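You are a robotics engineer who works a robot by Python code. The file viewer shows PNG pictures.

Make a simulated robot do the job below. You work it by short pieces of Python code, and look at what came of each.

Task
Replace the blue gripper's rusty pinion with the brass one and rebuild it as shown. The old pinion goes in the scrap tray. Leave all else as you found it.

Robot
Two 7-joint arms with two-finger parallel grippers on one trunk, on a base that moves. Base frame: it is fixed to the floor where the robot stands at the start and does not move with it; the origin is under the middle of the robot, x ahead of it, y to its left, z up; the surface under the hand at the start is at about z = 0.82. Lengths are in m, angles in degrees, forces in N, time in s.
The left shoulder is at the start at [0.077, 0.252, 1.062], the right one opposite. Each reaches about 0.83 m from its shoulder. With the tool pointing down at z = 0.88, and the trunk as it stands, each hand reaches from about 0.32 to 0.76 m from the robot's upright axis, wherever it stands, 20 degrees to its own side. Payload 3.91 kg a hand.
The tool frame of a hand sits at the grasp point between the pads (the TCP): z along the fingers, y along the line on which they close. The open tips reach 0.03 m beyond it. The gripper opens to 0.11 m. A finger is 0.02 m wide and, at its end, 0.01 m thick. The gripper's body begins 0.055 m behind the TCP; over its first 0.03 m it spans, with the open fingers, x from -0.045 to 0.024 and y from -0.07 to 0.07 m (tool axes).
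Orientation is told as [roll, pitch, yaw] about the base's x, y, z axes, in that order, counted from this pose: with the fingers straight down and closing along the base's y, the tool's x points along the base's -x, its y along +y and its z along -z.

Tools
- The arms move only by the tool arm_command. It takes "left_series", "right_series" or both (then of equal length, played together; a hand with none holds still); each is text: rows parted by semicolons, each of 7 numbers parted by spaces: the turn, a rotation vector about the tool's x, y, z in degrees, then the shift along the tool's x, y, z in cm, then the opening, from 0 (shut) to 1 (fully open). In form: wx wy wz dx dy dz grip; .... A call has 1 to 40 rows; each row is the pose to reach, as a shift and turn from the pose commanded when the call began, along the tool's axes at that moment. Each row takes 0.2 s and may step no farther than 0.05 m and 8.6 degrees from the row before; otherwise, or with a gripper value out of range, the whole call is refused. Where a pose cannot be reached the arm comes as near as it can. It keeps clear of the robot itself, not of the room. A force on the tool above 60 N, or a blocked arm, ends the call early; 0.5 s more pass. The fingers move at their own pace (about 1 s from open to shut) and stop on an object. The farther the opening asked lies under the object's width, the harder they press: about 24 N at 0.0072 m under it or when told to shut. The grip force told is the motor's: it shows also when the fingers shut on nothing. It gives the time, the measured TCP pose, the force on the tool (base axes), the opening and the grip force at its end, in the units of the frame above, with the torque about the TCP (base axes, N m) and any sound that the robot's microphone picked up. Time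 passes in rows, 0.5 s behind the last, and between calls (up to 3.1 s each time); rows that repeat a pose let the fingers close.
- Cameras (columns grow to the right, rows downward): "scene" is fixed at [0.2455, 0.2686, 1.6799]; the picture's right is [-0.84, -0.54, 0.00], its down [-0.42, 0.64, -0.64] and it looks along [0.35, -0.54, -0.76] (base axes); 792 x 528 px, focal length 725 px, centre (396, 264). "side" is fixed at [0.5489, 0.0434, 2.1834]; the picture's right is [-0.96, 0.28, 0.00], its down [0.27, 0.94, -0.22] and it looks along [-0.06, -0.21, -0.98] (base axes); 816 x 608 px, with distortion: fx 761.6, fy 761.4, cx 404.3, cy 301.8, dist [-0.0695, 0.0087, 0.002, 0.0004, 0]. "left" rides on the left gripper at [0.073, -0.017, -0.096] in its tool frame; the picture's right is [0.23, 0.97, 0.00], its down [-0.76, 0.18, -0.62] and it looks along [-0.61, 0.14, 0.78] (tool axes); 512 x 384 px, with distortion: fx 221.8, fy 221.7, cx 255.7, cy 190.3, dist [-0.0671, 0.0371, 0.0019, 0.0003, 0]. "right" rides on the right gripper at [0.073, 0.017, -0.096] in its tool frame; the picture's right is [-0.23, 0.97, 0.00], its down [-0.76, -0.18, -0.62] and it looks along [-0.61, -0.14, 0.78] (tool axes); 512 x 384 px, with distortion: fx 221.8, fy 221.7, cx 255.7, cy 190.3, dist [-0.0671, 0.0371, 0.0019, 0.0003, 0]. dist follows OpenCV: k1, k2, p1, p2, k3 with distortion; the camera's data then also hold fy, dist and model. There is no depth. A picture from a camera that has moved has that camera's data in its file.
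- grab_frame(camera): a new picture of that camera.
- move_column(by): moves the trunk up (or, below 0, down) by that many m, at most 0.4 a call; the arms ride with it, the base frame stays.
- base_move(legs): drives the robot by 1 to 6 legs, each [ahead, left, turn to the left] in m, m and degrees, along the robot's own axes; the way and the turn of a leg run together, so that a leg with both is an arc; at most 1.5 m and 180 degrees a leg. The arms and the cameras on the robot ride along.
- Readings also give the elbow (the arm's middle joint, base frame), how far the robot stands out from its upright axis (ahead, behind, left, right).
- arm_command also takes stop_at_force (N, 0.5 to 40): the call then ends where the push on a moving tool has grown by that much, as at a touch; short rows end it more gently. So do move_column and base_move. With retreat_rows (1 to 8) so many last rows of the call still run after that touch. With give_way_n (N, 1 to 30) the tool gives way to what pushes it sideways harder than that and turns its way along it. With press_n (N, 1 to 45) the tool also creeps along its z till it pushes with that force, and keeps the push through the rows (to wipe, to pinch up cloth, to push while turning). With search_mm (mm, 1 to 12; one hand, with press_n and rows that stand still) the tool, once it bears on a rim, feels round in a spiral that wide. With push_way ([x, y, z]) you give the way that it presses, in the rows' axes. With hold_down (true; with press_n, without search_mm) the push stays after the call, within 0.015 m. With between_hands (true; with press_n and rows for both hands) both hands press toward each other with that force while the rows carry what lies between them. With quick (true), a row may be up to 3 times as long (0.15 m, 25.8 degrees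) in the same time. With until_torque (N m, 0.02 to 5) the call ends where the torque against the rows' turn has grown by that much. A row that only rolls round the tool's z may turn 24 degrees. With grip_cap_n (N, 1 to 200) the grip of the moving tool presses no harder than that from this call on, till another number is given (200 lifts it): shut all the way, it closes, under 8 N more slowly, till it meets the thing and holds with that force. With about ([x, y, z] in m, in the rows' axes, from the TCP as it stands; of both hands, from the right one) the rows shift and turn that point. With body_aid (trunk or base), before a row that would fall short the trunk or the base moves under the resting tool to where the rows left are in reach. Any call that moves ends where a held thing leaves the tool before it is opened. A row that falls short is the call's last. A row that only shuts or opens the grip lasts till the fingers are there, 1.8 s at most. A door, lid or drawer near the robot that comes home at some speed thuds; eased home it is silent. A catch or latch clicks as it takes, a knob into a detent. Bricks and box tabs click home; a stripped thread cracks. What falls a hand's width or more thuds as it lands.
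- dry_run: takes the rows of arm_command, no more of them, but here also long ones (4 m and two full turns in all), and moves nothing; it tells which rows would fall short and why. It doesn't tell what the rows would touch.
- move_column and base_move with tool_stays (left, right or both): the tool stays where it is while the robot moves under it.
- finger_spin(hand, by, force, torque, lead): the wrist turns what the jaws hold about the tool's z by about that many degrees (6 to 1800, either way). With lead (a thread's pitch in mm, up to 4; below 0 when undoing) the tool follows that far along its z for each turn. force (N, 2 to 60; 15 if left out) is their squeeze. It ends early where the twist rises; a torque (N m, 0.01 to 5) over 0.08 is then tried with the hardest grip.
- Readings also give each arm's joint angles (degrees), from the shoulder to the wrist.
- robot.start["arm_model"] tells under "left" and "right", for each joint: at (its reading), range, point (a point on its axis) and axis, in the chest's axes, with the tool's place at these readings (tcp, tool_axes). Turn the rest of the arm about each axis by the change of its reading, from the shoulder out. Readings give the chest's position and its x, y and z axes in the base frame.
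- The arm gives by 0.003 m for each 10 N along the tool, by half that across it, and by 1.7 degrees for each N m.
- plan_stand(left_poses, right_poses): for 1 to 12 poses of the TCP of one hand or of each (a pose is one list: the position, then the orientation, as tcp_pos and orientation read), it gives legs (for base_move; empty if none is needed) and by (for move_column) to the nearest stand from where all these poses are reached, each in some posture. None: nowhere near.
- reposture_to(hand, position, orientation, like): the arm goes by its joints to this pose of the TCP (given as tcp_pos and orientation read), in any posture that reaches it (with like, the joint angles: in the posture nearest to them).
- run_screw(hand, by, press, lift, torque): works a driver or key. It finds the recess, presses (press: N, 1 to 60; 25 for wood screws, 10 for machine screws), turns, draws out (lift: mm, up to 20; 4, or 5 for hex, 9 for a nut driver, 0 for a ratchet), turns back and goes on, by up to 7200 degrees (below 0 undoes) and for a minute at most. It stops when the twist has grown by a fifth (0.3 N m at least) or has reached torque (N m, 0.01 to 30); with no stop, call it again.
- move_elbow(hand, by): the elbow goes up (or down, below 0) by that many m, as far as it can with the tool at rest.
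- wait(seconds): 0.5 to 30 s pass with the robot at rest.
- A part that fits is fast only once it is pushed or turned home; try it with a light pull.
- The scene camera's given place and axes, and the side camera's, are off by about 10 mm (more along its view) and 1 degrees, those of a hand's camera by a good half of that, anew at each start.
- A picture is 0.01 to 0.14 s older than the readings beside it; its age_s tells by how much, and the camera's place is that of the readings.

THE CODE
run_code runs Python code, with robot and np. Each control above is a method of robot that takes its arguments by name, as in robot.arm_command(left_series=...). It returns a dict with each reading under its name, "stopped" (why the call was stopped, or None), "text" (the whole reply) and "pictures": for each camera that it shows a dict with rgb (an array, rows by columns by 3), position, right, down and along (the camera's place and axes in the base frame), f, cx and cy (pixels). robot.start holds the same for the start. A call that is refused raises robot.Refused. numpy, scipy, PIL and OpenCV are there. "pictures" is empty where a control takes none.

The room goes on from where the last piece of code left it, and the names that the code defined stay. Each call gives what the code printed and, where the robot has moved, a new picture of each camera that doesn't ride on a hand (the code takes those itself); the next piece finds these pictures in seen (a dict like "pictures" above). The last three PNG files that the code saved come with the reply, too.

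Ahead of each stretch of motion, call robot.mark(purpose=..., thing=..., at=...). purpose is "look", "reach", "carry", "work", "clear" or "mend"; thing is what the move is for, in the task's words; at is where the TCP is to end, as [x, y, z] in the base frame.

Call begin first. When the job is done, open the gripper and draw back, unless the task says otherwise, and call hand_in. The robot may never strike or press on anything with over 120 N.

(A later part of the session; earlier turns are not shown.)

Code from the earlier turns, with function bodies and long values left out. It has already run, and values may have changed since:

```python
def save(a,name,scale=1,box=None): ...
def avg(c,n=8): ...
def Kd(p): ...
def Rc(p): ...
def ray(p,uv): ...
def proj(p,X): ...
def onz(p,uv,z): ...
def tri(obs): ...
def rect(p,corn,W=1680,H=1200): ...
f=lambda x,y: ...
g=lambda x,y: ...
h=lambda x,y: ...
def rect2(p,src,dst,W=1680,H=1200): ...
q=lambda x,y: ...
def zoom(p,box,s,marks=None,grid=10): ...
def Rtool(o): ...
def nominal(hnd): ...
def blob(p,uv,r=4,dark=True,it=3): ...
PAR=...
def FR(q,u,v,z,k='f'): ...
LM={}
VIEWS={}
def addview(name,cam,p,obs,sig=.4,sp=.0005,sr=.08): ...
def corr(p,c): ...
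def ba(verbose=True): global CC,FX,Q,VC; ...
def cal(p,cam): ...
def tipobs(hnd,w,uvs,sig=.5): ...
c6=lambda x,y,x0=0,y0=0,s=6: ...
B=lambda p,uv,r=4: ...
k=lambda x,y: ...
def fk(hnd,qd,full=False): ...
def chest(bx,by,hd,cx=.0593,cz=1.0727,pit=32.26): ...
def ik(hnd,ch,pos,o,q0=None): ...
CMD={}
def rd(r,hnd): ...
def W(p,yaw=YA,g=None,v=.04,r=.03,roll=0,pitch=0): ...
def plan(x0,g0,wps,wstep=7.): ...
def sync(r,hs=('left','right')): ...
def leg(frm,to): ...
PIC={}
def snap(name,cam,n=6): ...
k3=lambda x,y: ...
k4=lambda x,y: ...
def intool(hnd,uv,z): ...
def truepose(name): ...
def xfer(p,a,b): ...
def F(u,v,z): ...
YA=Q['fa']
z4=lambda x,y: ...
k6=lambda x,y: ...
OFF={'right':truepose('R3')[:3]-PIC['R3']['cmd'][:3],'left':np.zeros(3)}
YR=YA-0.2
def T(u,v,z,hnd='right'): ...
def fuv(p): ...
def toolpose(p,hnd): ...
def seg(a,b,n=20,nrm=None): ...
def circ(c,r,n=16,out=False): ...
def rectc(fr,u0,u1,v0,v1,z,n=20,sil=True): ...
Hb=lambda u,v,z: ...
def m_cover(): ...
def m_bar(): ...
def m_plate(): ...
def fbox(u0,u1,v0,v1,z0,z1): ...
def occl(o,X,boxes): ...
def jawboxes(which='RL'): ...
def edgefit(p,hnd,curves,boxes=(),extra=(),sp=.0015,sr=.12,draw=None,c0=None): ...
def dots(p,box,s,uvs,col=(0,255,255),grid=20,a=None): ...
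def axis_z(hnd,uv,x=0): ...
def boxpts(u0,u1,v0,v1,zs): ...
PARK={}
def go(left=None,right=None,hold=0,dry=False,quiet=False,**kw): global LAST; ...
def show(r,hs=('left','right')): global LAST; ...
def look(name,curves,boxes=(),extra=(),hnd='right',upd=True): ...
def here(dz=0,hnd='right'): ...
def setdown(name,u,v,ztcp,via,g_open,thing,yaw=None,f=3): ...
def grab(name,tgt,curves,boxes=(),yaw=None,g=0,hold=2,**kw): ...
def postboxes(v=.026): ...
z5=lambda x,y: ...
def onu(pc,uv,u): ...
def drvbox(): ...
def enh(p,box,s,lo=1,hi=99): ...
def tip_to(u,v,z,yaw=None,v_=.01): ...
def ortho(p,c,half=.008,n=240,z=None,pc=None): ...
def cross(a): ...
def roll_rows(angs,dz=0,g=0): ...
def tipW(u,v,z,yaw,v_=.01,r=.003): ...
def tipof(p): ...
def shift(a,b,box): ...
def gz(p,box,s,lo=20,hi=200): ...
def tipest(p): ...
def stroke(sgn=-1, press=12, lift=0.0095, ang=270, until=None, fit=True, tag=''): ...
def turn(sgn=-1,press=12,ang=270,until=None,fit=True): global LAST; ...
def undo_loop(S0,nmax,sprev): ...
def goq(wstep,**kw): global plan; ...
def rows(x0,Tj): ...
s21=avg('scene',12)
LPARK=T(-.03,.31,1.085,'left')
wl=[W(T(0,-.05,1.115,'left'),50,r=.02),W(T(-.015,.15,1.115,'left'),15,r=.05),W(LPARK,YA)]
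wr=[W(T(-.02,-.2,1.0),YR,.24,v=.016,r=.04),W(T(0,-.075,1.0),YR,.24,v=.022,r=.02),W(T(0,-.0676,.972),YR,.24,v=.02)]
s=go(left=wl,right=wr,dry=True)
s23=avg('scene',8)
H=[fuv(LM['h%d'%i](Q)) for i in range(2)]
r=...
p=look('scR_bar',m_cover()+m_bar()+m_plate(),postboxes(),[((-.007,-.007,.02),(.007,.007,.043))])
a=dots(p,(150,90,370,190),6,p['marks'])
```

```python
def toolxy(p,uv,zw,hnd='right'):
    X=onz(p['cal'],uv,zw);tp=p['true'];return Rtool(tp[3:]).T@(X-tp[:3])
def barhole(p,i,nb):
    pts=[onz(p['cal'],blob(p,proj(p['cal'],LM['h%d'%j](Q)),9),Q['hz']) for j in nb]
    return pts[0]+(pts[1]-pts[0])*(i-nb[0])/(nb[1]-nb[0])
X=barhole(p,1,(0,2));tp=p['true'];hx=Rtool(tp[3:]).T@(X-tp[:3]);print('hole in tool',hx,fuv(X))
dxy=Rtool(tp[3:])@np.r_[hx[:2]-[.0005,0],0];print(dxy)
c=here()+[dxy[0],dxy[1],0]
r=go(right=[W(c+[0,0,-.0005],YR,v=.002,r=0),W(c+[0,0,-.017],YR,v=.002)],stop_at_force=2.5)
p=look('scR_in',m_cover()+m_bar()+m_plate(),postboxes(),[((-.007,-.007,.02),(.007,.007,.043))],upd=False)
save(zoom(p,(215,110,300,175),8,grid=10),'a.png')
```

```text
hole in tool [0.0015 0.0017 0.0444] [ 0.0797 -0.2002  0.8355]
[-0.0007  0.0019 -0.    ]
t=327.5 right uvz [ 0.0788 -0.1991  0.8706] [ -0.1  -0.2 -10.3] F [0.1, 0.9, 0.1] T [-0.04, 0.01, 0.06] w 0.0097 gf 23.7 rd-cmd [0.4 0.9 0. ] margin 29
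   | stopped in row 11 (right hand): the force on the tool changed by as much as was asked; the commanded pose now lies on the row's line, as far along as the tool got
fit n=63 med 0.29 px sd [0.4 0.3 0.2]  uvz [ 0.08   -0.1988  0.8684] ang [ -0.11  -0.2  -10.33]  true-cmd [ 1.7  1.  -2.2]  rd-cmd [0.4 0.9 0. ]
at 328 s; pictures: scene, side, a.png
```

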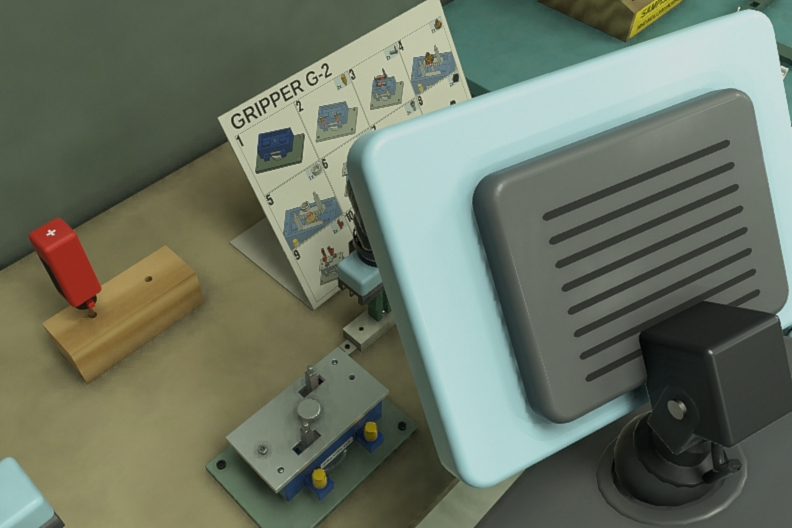

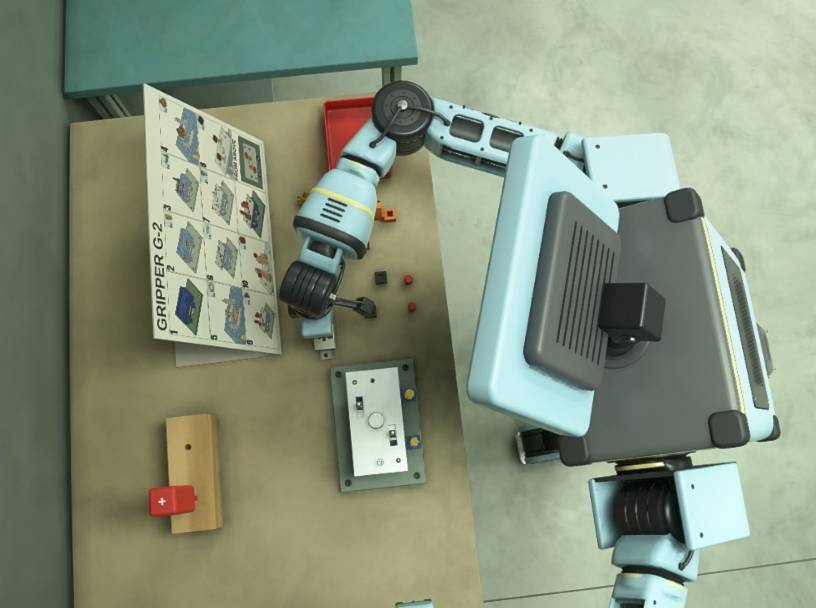

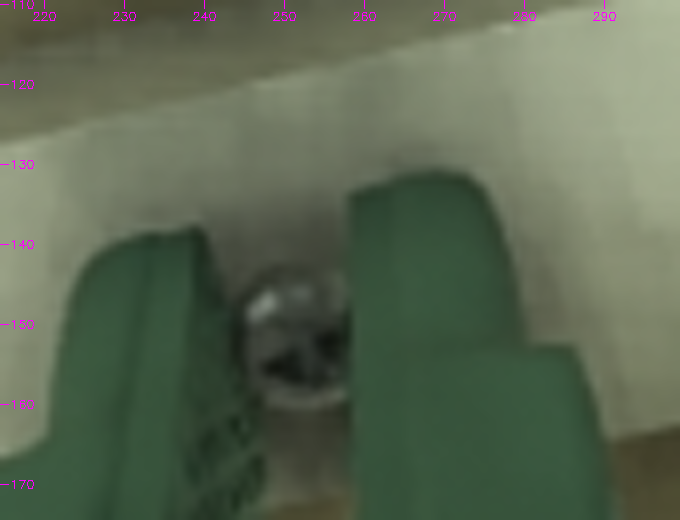

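```python
PARK['scR']=CMD['right'].copy()
robot.mark(purpose='clear',thing='cover screw',at=F(*H[1][:2],.92).tolist())
r=go(right=[W(here(.0005),YR,.2)],hold=1,quiet=True);snap('scR_left','right')
OFF['right']=np.array([.0017,.001,-.0025])
robot.mark(purpose='reach',thing='cover screw',at=F(0,.0676,.943).tolist())
r=go(right=[W(here(.07),YR,r=.03),W(T(.05,-.11,1.01),YR,.24,r=.05),W(T(0,.0676,1.01),YR,r=.025),W(T(0,.0676,.965),YR,v=.02)])
p=look('scL_pre',m_cover()+m_bar()+m_plate(),postboxes())
print(proj(p['cal'],[F(0,.0676,z) for z in(.908,.9125,.917)]))
save(np.concatenate([zoom(PIC[n],(220,105,290,175),8,grid=10) for n in('scR_left','scL_pre')],1),'a.png')
```

```text
t=331.5 right uvz [-0.0014  0.0679  0.9672] [ -0.1  -0.4 -10.4] F [0.1, -0.9, -0.2] T [-0.04, 0.0, 0.01] w 0.0257 gf 0.2 rd-cmd [ 0.4  1.5 -0.3] margin 13
fit n=152 med 0.15 px sd [0.2 0.3 0.3]  uvz [0.0001 0.0676 0.9636] ang [ -0.36  -0.19 -10.4 ]  true-cmd [ 1.8  1.  -3.9]  rd-cmd [ 0.4  1.5 -0.3]
[[253.1805 131.6561]
 [253.1197 134.3969]
 [253.056  137.271 ]]
at 332 s; pictures: scene, side, a.png
```

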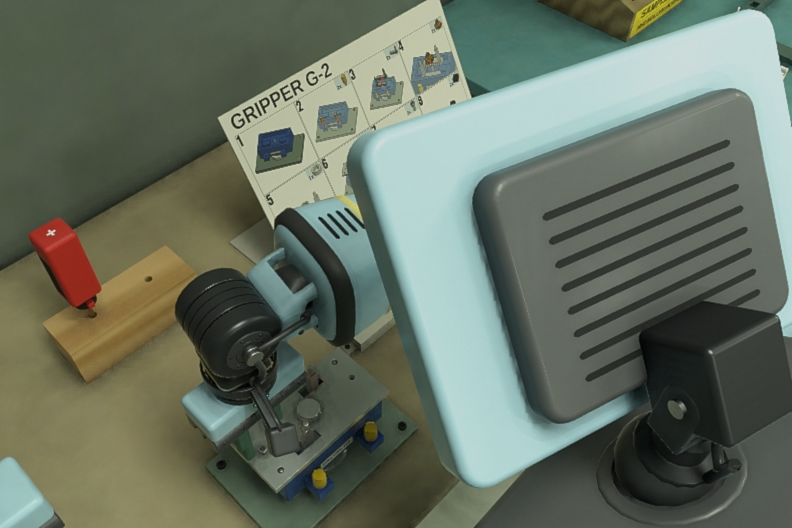

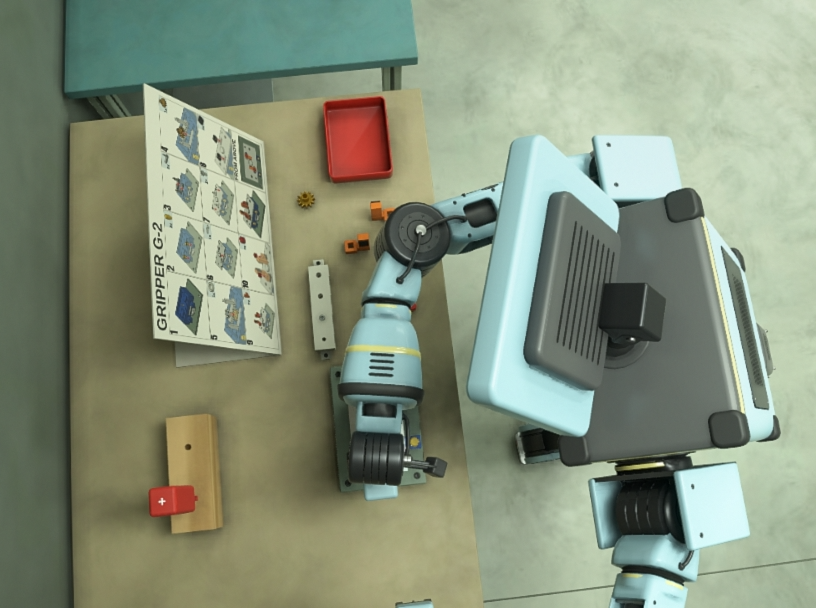

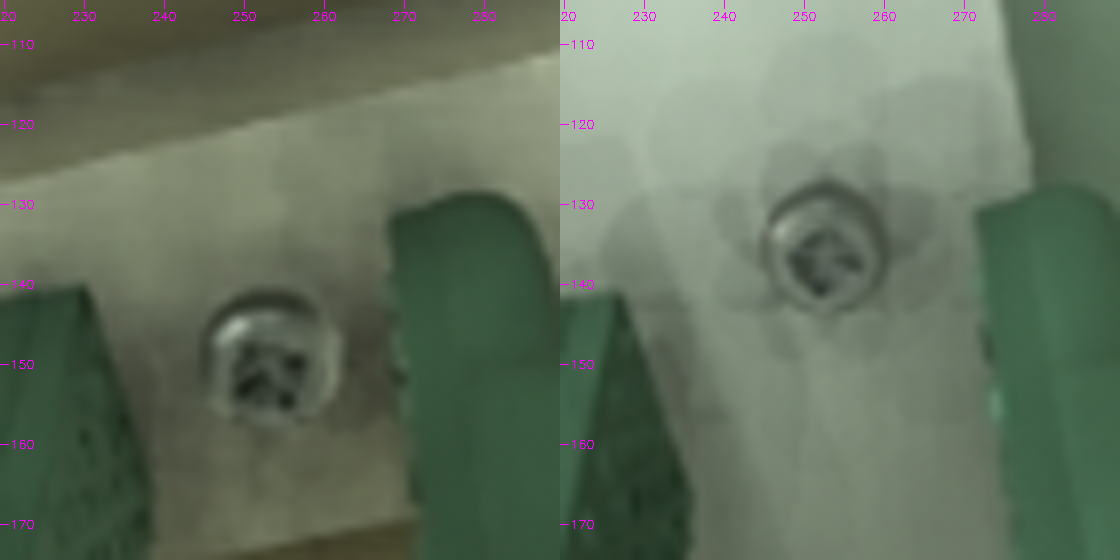

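```python
r=grab('scL',T(0,.0674,.944),m_cover()+m_bar()+m_plate(),postboxes())
assert .007<r['right_grip_width']<.012
robot.mark(purpose='work',thing='cover screw',at=F(0,.0676,.962).tolist())
r=go(right=[W(here(.018),YR,v=.004)],stop_at_force=6)
assert not r['stopped'] and r['right_grip_width']>.008
snap('scL_up','right')
OFF['right']=np.array([.0017,.0006,-.003])
robot.mark(purpose='carry',thing='cover screw',at=F(*H[0][:2],.868).tolist())
r=go(right=[W(T(0,.066,1.01),YR,r=.02),W(T(.06,-.10,1.005),YR,r=.04),W(T(H[0][0],H[0][1],.95),YR,r=.03),W(T(H[0][0],H[0][1],.881),YR,v=.02)])
def m_bar(): return rectc(Hb,-Q['hu']+.0002,Q['hu']-.0002,-Q['hv'],Q['hv'],Q['hz'],14)+[circ(Hb(0,(1.5-i)*.04,Q['hz']),[.0033,.0033,.0045,.0045][i],10) for i in (2,3)]
p=look('scL_bar',m_cover()+m_bar()+m_plate(),postboxes(),[((-.007,-.007,.02),(.007,.007,.043))])
a=dots(p,(150,90,330,190),7,np.vstack([p['marks'],proj(p['cal'],circ(F(*H[0]),.0033,12)['X'])]));save(a,'a.png');print(proj(p['cal'],F(*H[0])))
```

```text
t=333.7 right uvz [-0.0002  0.0667  0.9464] [ -0.1  -0.4 -10.4] F [0.08, 0.26, -0.06] T [0.0, 0.0, -0.02] w 0.0096 gf 24.1 rd-cmd [ 1.5  0.3 -1.5] margin 14
fit n=146 med 0.20 px sd [0.2 0.3 0.3]  uvz [-0.0003  0.0671  0.9432] ang [ -0.36  -0.14 -10.45]  true-cmd [ 1.5  0.7 -4.7]  rd-cmd [ 1.5  0.3 -1.5]
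t=335.4 right uvz [-0.0012  0.0667  0.9648] [ -0.1  -0.4 -10.5] F [0.0, 0.1, 0.2] T [0.0, 0.02, 0.04] w 0.0096 gf 24.4 rd-cmd [ 0.5  0.5 -1.1] margin 14
t=338.3 right uvz [ 0.0789 -0.1605  0.8832] [ -0.1  -0.3 -10.5] F [0.5, -0.3, -0.2] T [0.0, 0.0, 0.01] w 0.0096 gf 23.9 rd-cmd [ 0.4  0.6 -0.8] margin 27
fit n=57 med 0.11 px sd [0.4 0.3 0.4]  uvz [ 0.0795 -0.1605  0.8808] ang [ -0.39  -0.13 -10.09]  true-cmd [ 1.   0.4 -3.2]  rd-cmd [ 0.4  0.6 -0.8]
[253.9123 139.1433]
at 338 s; pictures: scene, side, a.png
```

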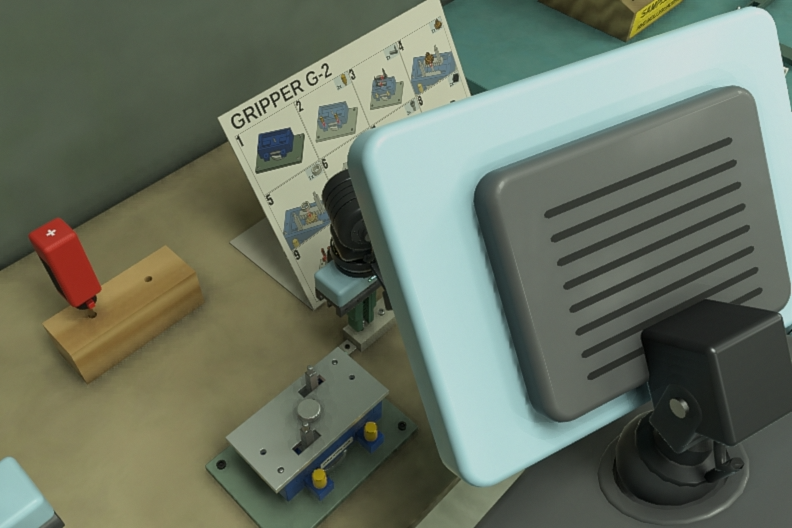

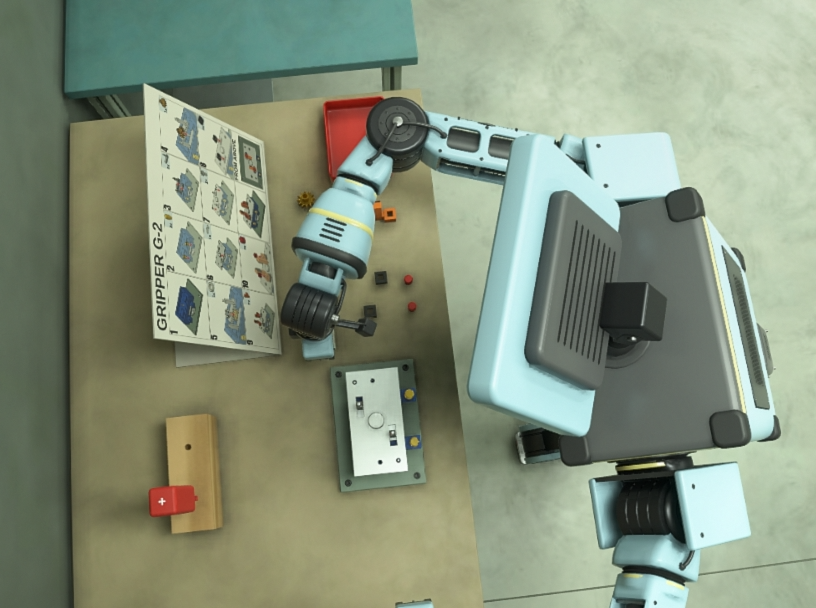

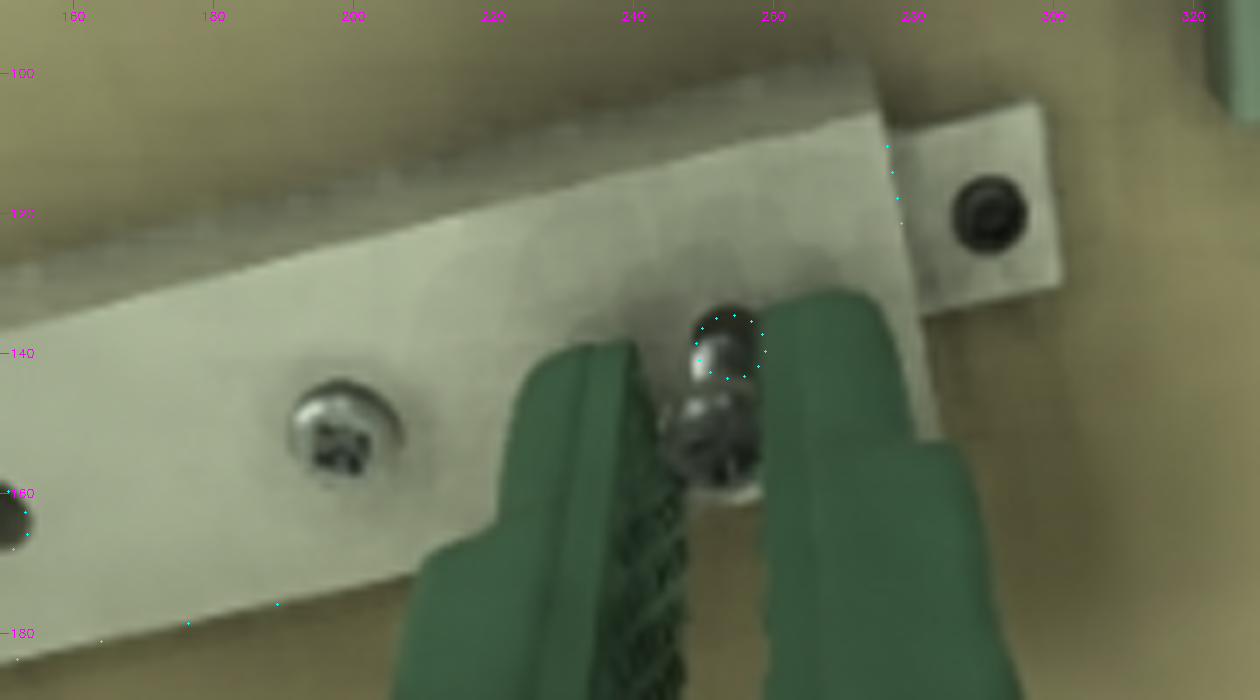

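```python
hx=toolxy(p,(253.7,138.1),Q['hz']);print(hx)
tp=p['true'];dxy=Rtool(tp[3:])@np.r_[hx[:2]-[0,0],0]*.7;c=here()+[dxy[0],dxy[1],0]
r=go(right=[W(c+[0,0,-.0005],YR,v=.002,r=0),W(c+[0,0,-.017],YR,v=.002)],stop_at_force=2.5)
p=look('scL_in',m_cover()+m_bar()+m_plate(),postboxes(),[((-.007,-.007,.02),(.007,.007,.043))],upd=False)
assert p['true'][2]<.8705
PARK['scL']=CMD['right'].copy()
robot.mark(purpose='clear',thing='cover screw',at=F(*H[0][:2],.92).tolist())
r=go(right=[W(here(.0005),YR,.2)],hold=1,quiet=True);snap('scL_left','right')
OFF['right']=np.array([.0015,.0007,-.003])
robot.mark(purpose='reach',thing='cover',at=F(0,0,.943).tolist())
r=go(right=[W(here(.08),YR,r=.03),W(T(.04,-.09,1.01),YR,.33,r=.04),W(T(0,0,1.012),YR,.35,r=.02),W(T(0,0,.975),YR,v=.02)])
p=look('cov_pre',m_cover()+m_bar()+m_plate(),postboxes())
save(np.concatenate([zoom(PIC['scL_left'],(220,85,290,185),7,grid=10),dots(p,(170,50,350,190),5,p['marks'])],1),'a.png')
ch=chest(.0787,-.0296,-9.95)
for uv in[(.16,0),(.15,-.02)]: print(ik('right',ch,F(*uv,.856),[0,0,YR],q0=r['right_joint angles'])[1:],ik('right',ch,F(*uv,1.0),[0,0,YR],q0=r['right_joint angles'])[1:])
```

```text
[0.0002 0.0006 0.0453]
t=340.8 right uvz [ 0.0788 -0.16    0.8698] [ -0.1  -0.4 -10.5] F [0.6, -0.6, 0.8] T [0.01, 0.03, 0.03] w 0.0096 gf 24.6 rd-cmd [ 0.5  0.6 -0. ] margin 28
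   | stopped in row 10 (right hand): the force on the tool changed by as much as was asked; the commanded pose now lies on the row's line, as far along as the tool got
fit n=59 med 0.11 px sd [0.4 0.3 0.3]  uvz [ 0.079  -0.1597  0.8678] ang [ -0.4   -0.17 -10.11]  true-cmd [ 0.8  0.8 -2. ]  rd-cmd [ 0.5  0.6 -0. ]
t=344.1 right uvz [-0.002   0.      0.9772] [ -0.1  -0.3 -10.5] F [0.5, -0.2, 0.0] T [-0.01, -0.03, 0.02] w 0.0382 gf 0.2 rd-cmd [-0.4  1.1 -0.8] margin 21
fit n=142 med 0.20 px sd [0.3 0.3 0.2]  uvz [-0.001   0.0004  0.9751] ang [ -0.19  -0.17 -10.49]  true-cmd [ 0.6  1.3 -2.9]  rd-cmd [-0.4  1.1 -0.8]
(np.float64(0.026420200115161965), np.float64(2.6236069276676943)) (np.float64(8.004449123901473), np.float64(2.1347741352428784e-08))
(np.float64(0.002493638907173635), np.float64(13.593835243278374)) (np.float64(0.007399084700973181), np.float64(8.702905993064256))
at 344 s; pictures: scene, side, a.png
```

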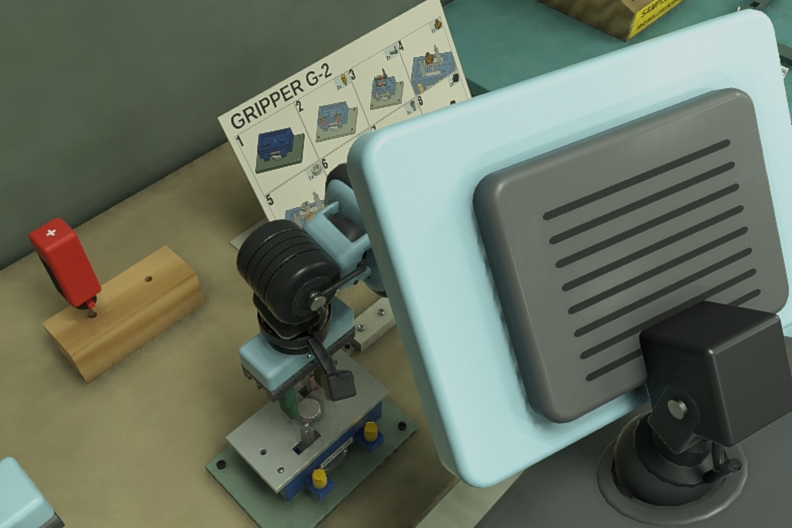

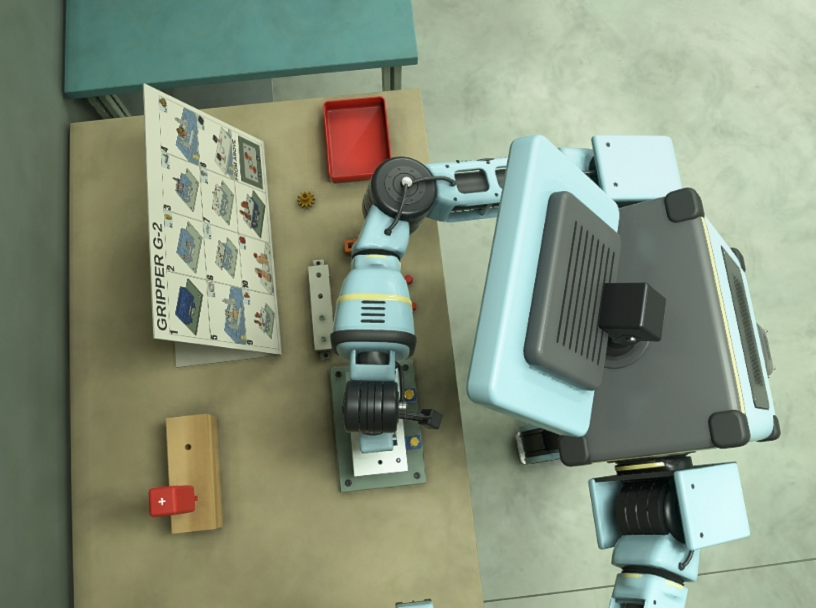

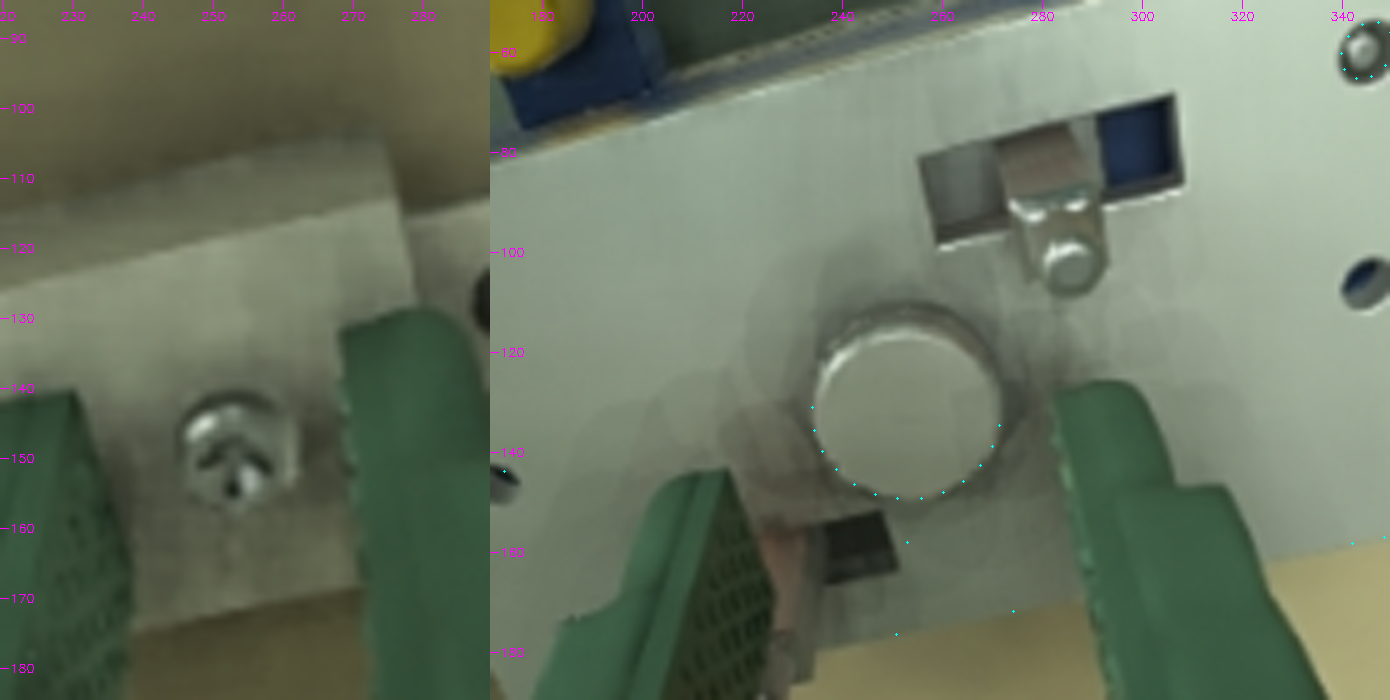

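```python
r=grab('cov',T(0,0,.9428),m_cover()+m_bar()+m_plate(),postboxes())
assert .023<r['right_grip_width']<.029
robot.mark(purpose='work',thing='cover',at=F(0,0,1.003).tolist())
r=go(right=[W(here(.012),YR,v=.003,r=0),W(here(.06),YR,v=.006)],stop_at_force=12)
p=snap('cov_up','right');s24=avg('scene',8)
save(np.concatenate([zoom(PIC[n],(100,20,420,230),2.5,grid=20) for n in('cov_grip','cov_up')],1),'a.png')
save(zoom(s24,(220,300,420,510),4,grid=0),'b.png')
```

```text
t=347.1 right uvz [-0.0001  0.0004  0.9449] [  0.   -0.3 -10.5] F [-0.41, 0.28, 0.09] T [0.01, 0.0, 0.02] w 0.0267 gf 23.8 rd-cmd [ 0.6  1.6 -0.8] margin 23
fit n=149 med 0.20 px sd [0.2 0.3 0.2]  uvz [0.0011 0.0007 0.9432] ang [ -0.22  -0.24 -10.57]  true-cmd [ 1.8  1.7 -2.5]  rd-cmd [ 0.6  1.6 -0.8]
t=350.5 right uvz [ 0.0007 -0.0008  1.0058] [  0.   -0.3 -10.5] F [-0.6, 1.1, -2.8] T [-0.03, -0.03, -0.03] w 0.0267 gf 23.8 rd-cmd [1.2 0.3 0.1] margin 19
at 350 s; pictures: scene, side, a.png, b.png
```

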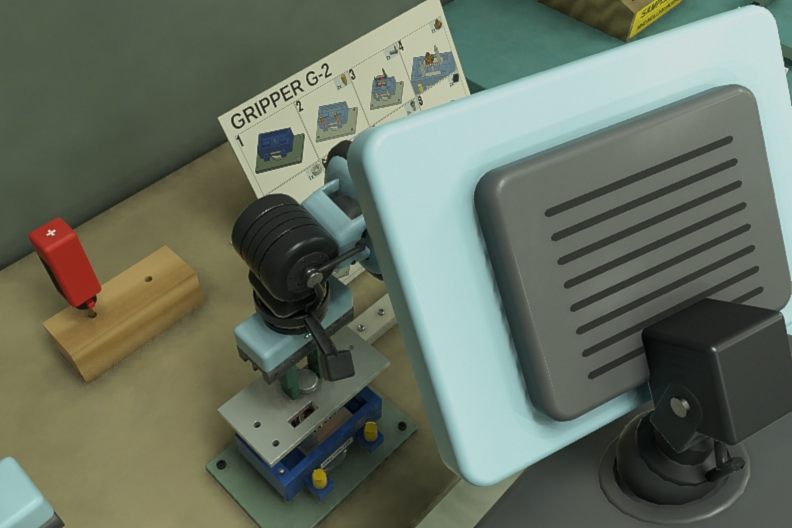

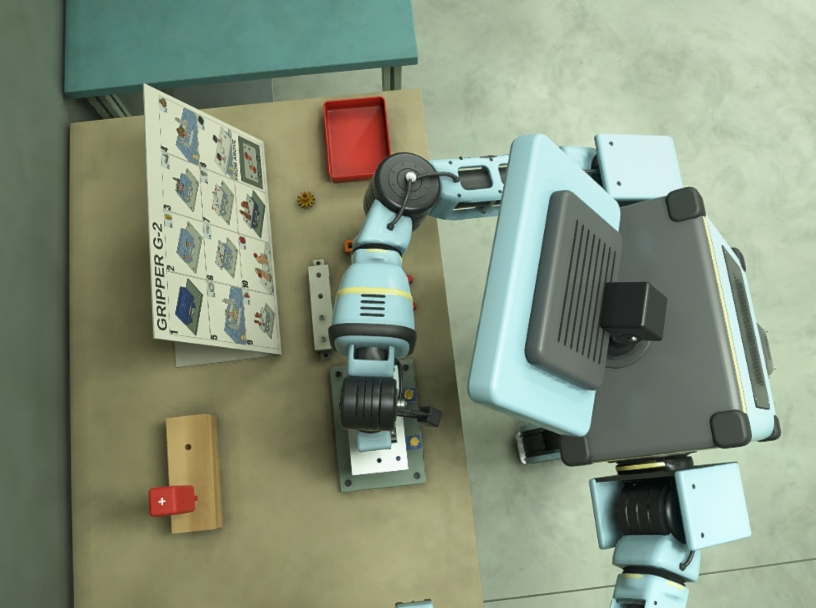

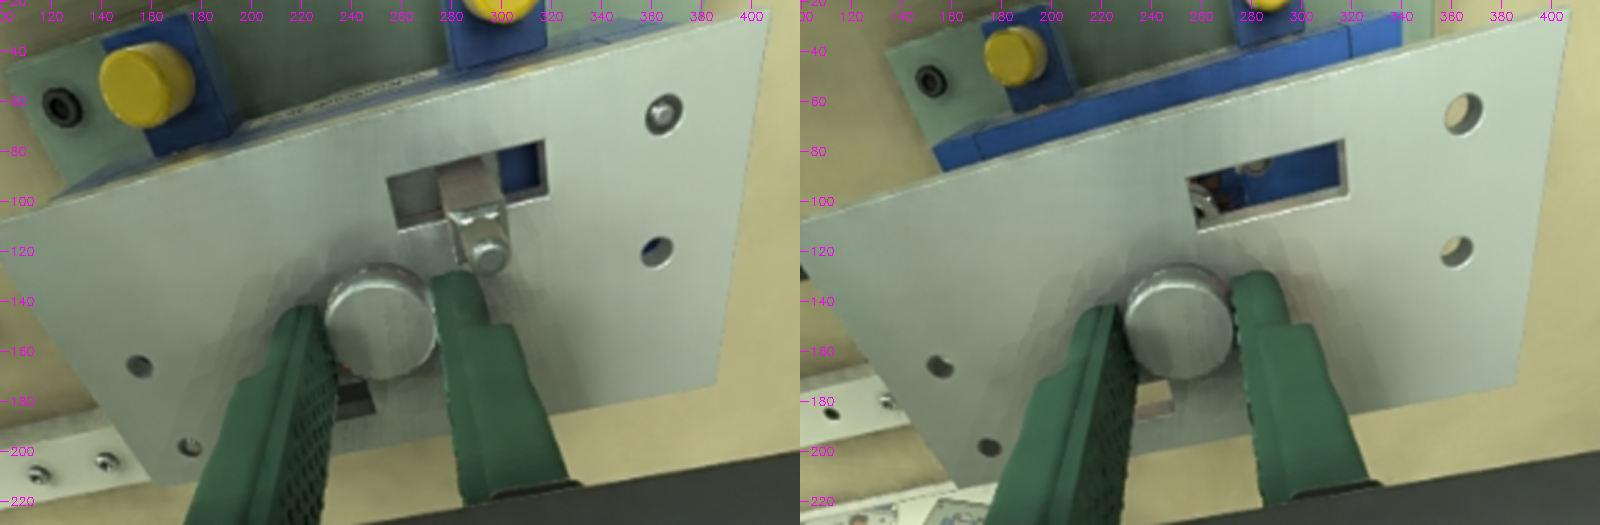

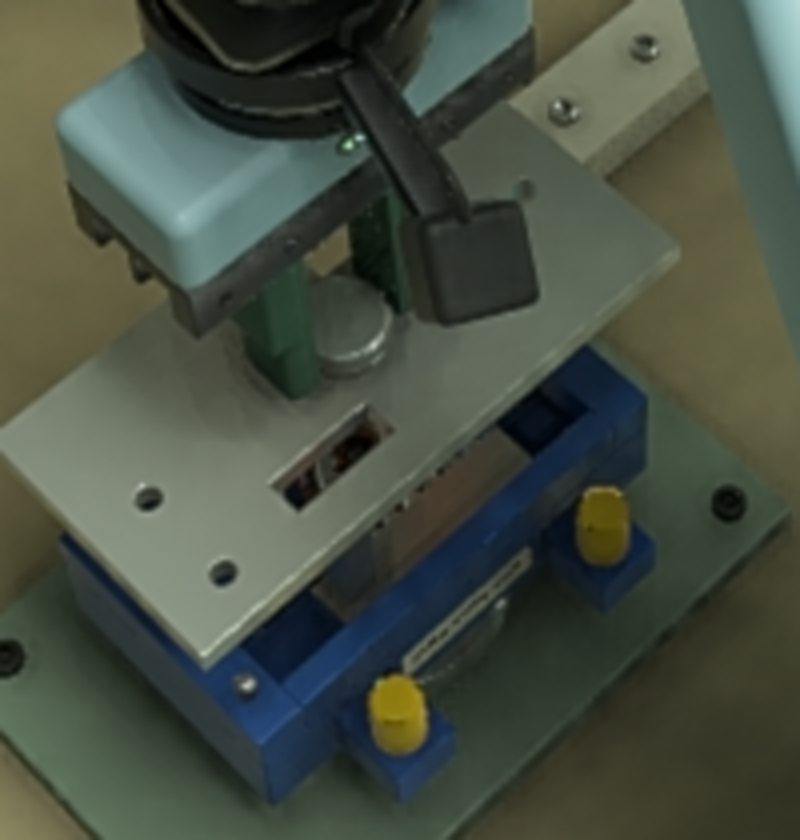

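```python
OFF['right']=np.array([.0014,.001,-.0027])
via=[W(T(.01,0,1.008),YR,r=.005,v=.03),W(T(.145,-.019,1.0),YR,r=.04,v=.03)]
s=go(right=via+[W(T(.15,-.02,.917),YR),W(T(.15,-.02,.851),YR)],dry=True)
assert 'every row' in s
setdown('cov',.15,-.02,.8575,via,.36,'cover',f=4)
robot.mark(purpose='reach',thing='ring on the pinion',at=F(0,0,.93).tolist())
r=go(right=[W(here(.14),YR,r=.05),W(T(0,0,1.012),YR,r=.02),W(T(0,0,.985),YR,v=.02)])
p=look('open1',m_bar()+m_plate(),[fbox(-.04,.04,-.08,.08,.83,.903)]);s25=avg('scene',8)
save(dots(p,(130,30,400,210),6,p['marks']),'a.png')
save(zoom(s25,(220,340,420,510),5,grid=10),'b.png')
```

```text
10 rows: every row is in reach
t=354.9 right uvz [ 0.1497 -0.0216  0.8606] [  0.   -0.3 -10.5] F [0.2, 0.4, -2.2] T [0.03, 0.03, -0.01] w 0.0267 gf 24.2 rd-cmd [ 0.9 -0.5 -0. ] margin 14
   | stopped in row 7 (right hand): the force on the tool changed by as much as was asked; the commanded pose now lies on the row's line, as far along as the tool got
t=358.2 right uvz [-0.0005 -0.0023  0.9872] [ -0.1  -0.4 -10.5] F [-0.3, -0.2, 0.8] T [-0.01, -0.02, -0.04] w 0.0396 gf 0.1 rd-cmd [ 0.5 -1.1 -0.5] margin 19
fit n=67 med 0.12 px sd [0.9 0.7 0.5]  uvz [ 0.0018 -0.0008  0.9833] ang [ -0.59  -0.24 -10.94]  true-cmd [ 3.  -0.1 -4.4]  rd-cmd [ 0.5 -1.1 -0.5]
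at 358 s; pictures: scene, side, a.png, b.png
```

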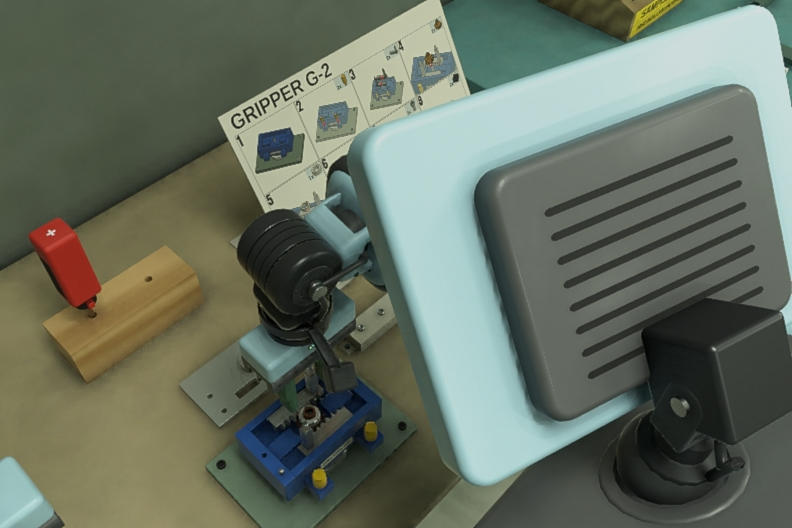

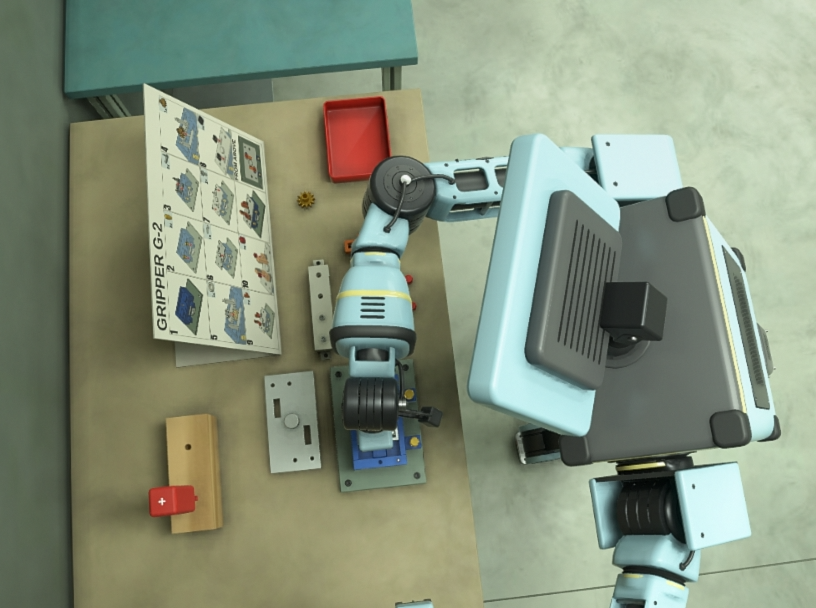

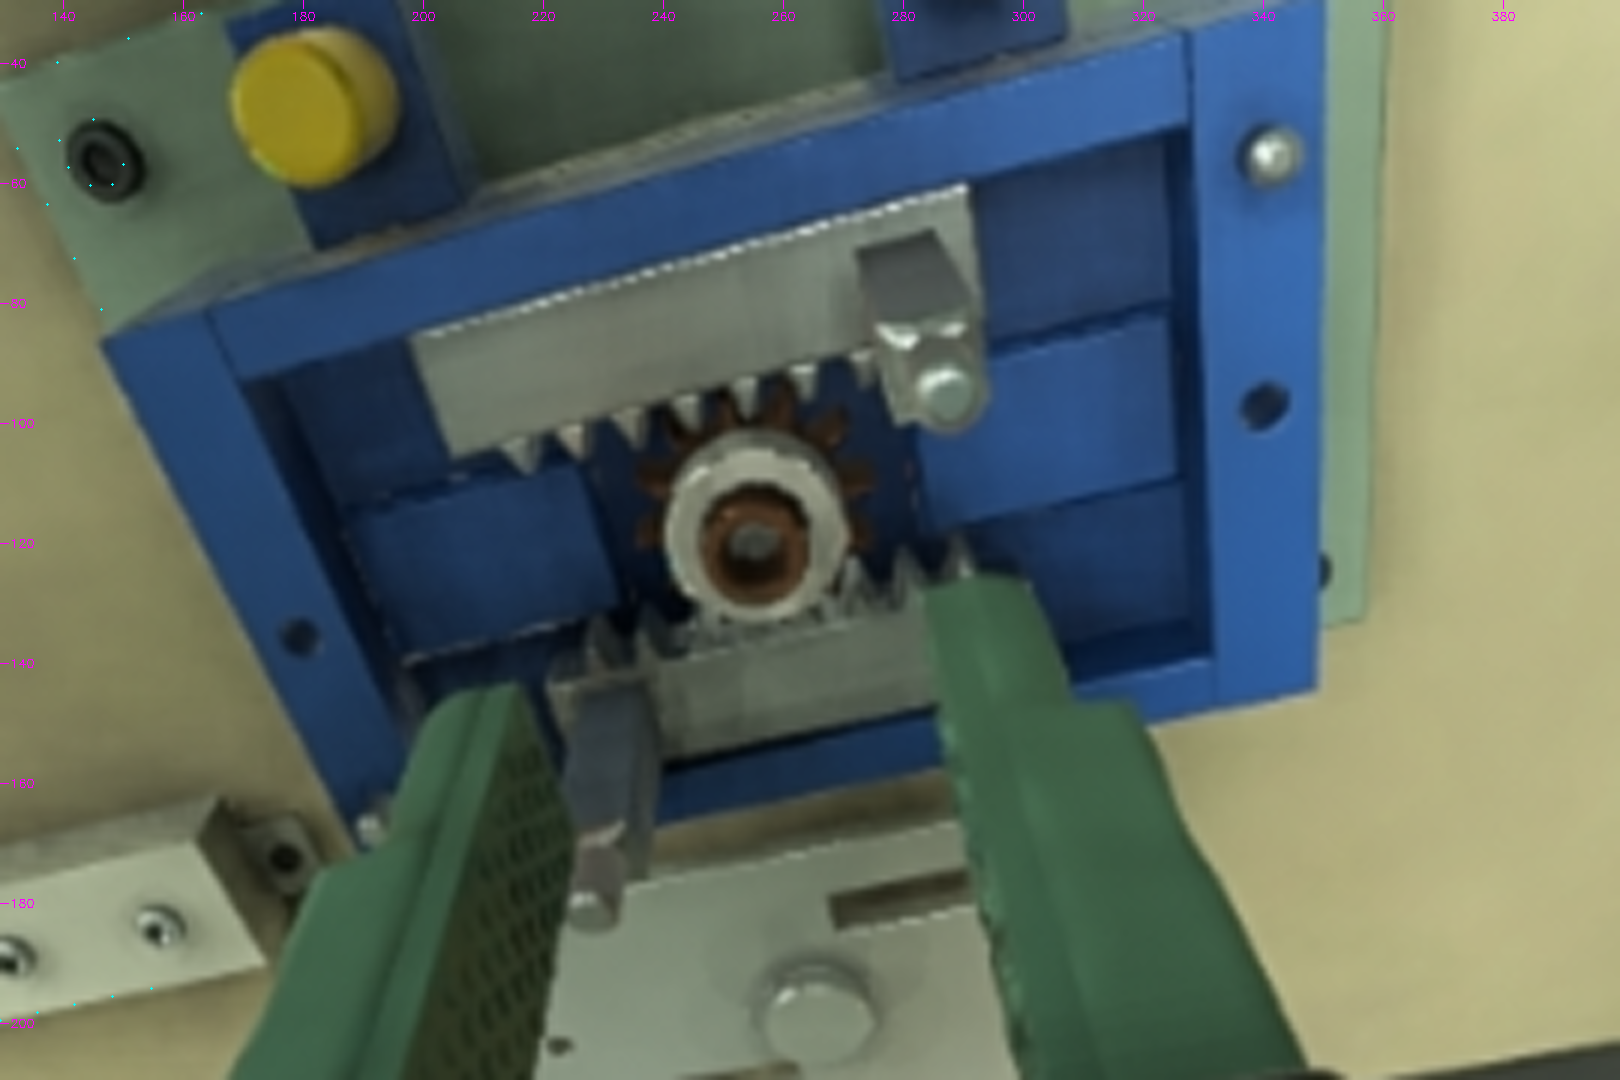

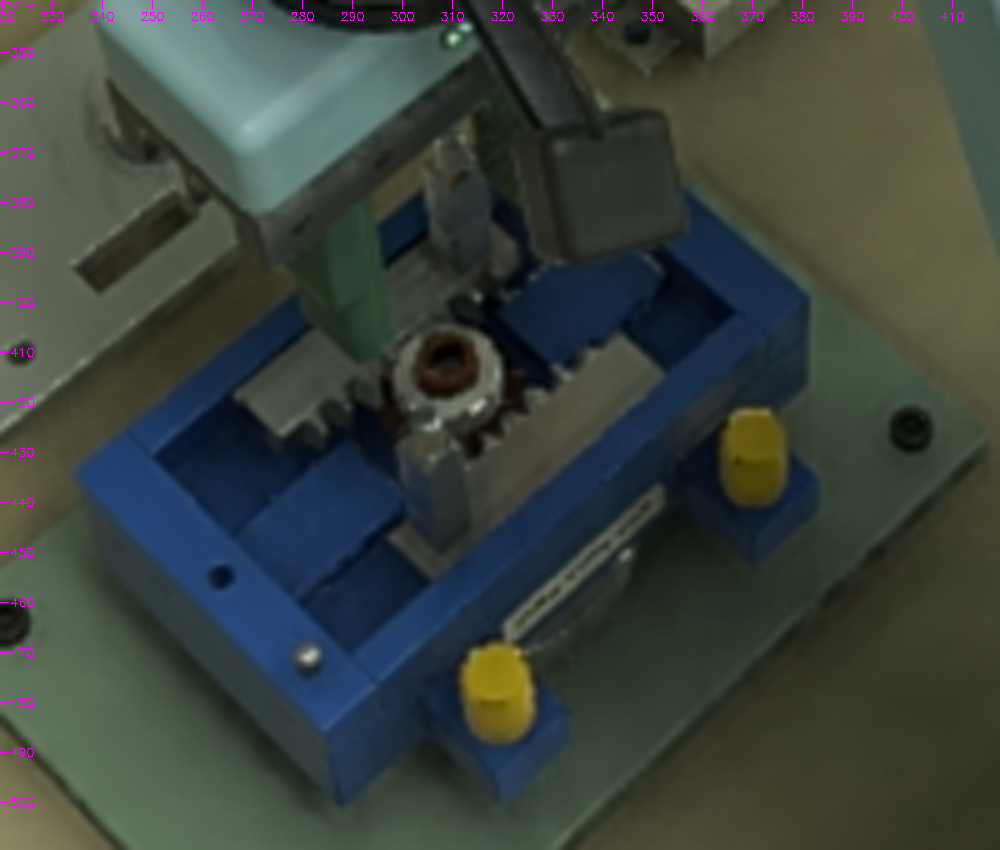

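```python
PAR.update(Hu=(.038,.01),Hv=(.076,.01),Hz=(.903,.005),Iu=(.03,.01),Iv=(.06,.01),rz=(.907,.02),hubz=(.913,.02),ru=(0,.0007),rv=(0,.0007),pinz=(.908,.005),Pu=(.07,.01),Pv=(.105,.01),Pz=(.825,.005))
for n,su,sv in [('NR',-1,-1),('NL',-1,1),('FR',1,-1),('FL',1,1)]:
    LM['hou'+n]=lambda q,su=su,sv=sv:FR(q,su*q['Hu'],sv*q['Hv'],q['Hz'])
    LM['inn'+n]=lambda q,su=su,sv=sv:FR(q,su*q['Iu'],sv*q['Iv'],q['Hz'])
    LM['pl'+n]=lambda q,su=su,sv=sv:FR(q,su*q['Pu'],sv*q['Pv'],q['Pz'])
for n,s in [('R',-1),('L',1)]:
    LM['thr'+n]=lambda q,s=s:FR(q,0,s*q['sv'],q['Hz'])
    LM['dow'+n]=lambda q,s=s:FR(q,-s*q['pu'],s*q['pv'],q['pinz'])
LM['ring']=lambda q:FR(q,q['ru'],q['rv'],q['rz']);LM['hub']=lambda q:FR(q,q['ru'],q['rv'],q['hubz'])
z6=lambda x,y:c6(x,y,130,30,6);z5=lambda x,y:c6(x,y,220,340,5)
p=PIC['open1']
addview('open1','right',p,dict(houNR=z6(101,343),houFL=z6(1318,690),innNR=z6(243,381),innNL=z6(1190,127),innFL=z6(1213,657),thrR=z6(299,638),thrL=z6(1264,406),dowL=z6(1272,155)+(.7,),boltNR=z6(103,163)+(.6,),earL=z6(286,859),barFL=z6(267,965),barNL=z6(194,839),plFL=z6(1367,620),ring=z6(758,533),hub=z6(756,549),yelR=z6(295,110)+(.7,)))
for l,uv in dict(houFL=z5(76,472),houNL=z5(333,727),houNR=z5(809,297),innFL=z5(158,457),innNL=z5(352,655),innNR=z5(737,318),thrL=z5(221,576),dowL=z5(308,657),ring=z5(447,376),hub=z5(446,359),plNR=z5(990,438),plFL=(206.2,466.6)).items(): VIEWS['sc']['obs'][l]=(np.array(uv),.4)
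VIEWS['L0']['obs'].update(plNR=(np.array(c6(416,94)),.6),plNL=(np.array(c6(1280,486)),.6),plFL=(np.array(c6(1153,912)),.6))
VIEWS['R1']['obs'].update(plFR=(np.array(k4(1112,962)),.6))
VIEWS['R0']['obs'].update(plNR=(np.array(k6(630,101)),.6),plFR=(np.array(k6(633,530)),.6),plNL=(np.array(k6(1392,70)),.6))
Qold=dict(Q);CCold=dict(CC)
ba(False)
print({k_:round(Q[k_],4) for k_ in 'fx fy fa zc sv Hu Hv Hz Iu Iv rz hubz ru rv pinz Pu Pv Pz zb hz'.split()})
print('changes',{k_:round((Q[k_]-Qold[k_])*1e3,2) for k_ in 'fx fy fa zc hx hy hz'.split()},(CC['right']-CCold['right'])*[1e3,1e3,1e3,1,1,1])
tp=truepose('open1');print(fuv(tp),tp[3:])
pc=corr(p,CC['right']+VC['open1'])
print({l:np.round(proj(pc,LM[l](Q))-o[0],1).tolist() for l,o in VIEWS['open1']['obs'].items()})
for n,uvs,z in[('ring',[(665,533),(852,533),(758,447),(758,620)],Q['rz']),('hub',[(701,549),(811,549)],Q['hubz'])]:
    print(n,[np.round(fuv(onz(pc,z6(*a),z))[:2]*1e3,1).tolist() for a in uvs])
```

```text
{'fx': np.float64(0.5573), 'fy': np.float64(-0.0494), 'fa': np.float64(-10.1909), 'zc': np.float64(0.908), 'sv': np.float64(0.0676), 'Hu': np.float64(0.0436), 'Hv': np.float64(0.0744), 'Hz': np.float64(0.8999), 'Iu': np.float64(0.0344), 'Iv': np.float64(0.0593), 'rz': np.float64(0.9032), 'hubz': np.float64(0.9098), 'ru': np.float64(-0.0), 'rv': np.float64(-0.0001), 'pinz': np.float64(0.904), 'Pu': np.float64(0.0744), 'Pv': np.float64(0.1092), 'Pz': np.float64(0.8251), 'zb': np.float64(0.8296), 'hz': np.float64(0.8354)}
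changes {'fx': np.float64(-0.12), 'fy': np.float64(-0.06), 'fa': np.float64(-5.36), 'zc': np.float64(0.01), 'hx': np.float64(-0.17), 'hy': np.float64(-0.16), 'hz': np.float64(-0.17)} [ 0.1396  0.1028 -0.0352  0.0342 -0.0459 -0.0352]
[-0.001  -0.0022  0.9853] [ -0.0835  -0.3145 -10.4135]
{'houNR': [0.0, -0.5], 'houFL': [-0.3, 0.0], 'innNR': [-0.0, 0.1], 'innNL': [-0.1, -0.3], 'innFL': [-0.2, -0.2], 'thrR': [0.3, -0.2], 'thrL': [0.4, 0.1], 'dowL': [0.3, 0.1], 'boltNR': [0.2, -0.2], 'earL': [-0.2, 0.4], 'barFL': [0.0, 0.2], 'barNL': [-0.3, 0.5], 'plFL': [-0.4, -0.7], 'ring': [-0.0, -0.0], 'hub': [0.3, 0.5], 'yelR': [0.2, 0.5]}
ring [[-3.0, -12.1], [2.9, 12.1], [-11.1, 2.6], [12.1, -3.0]]
hub [[-2.2, -7.2], [1.2, 6.6]]
at 358 s; pictures: none, as the robot has not moved
```

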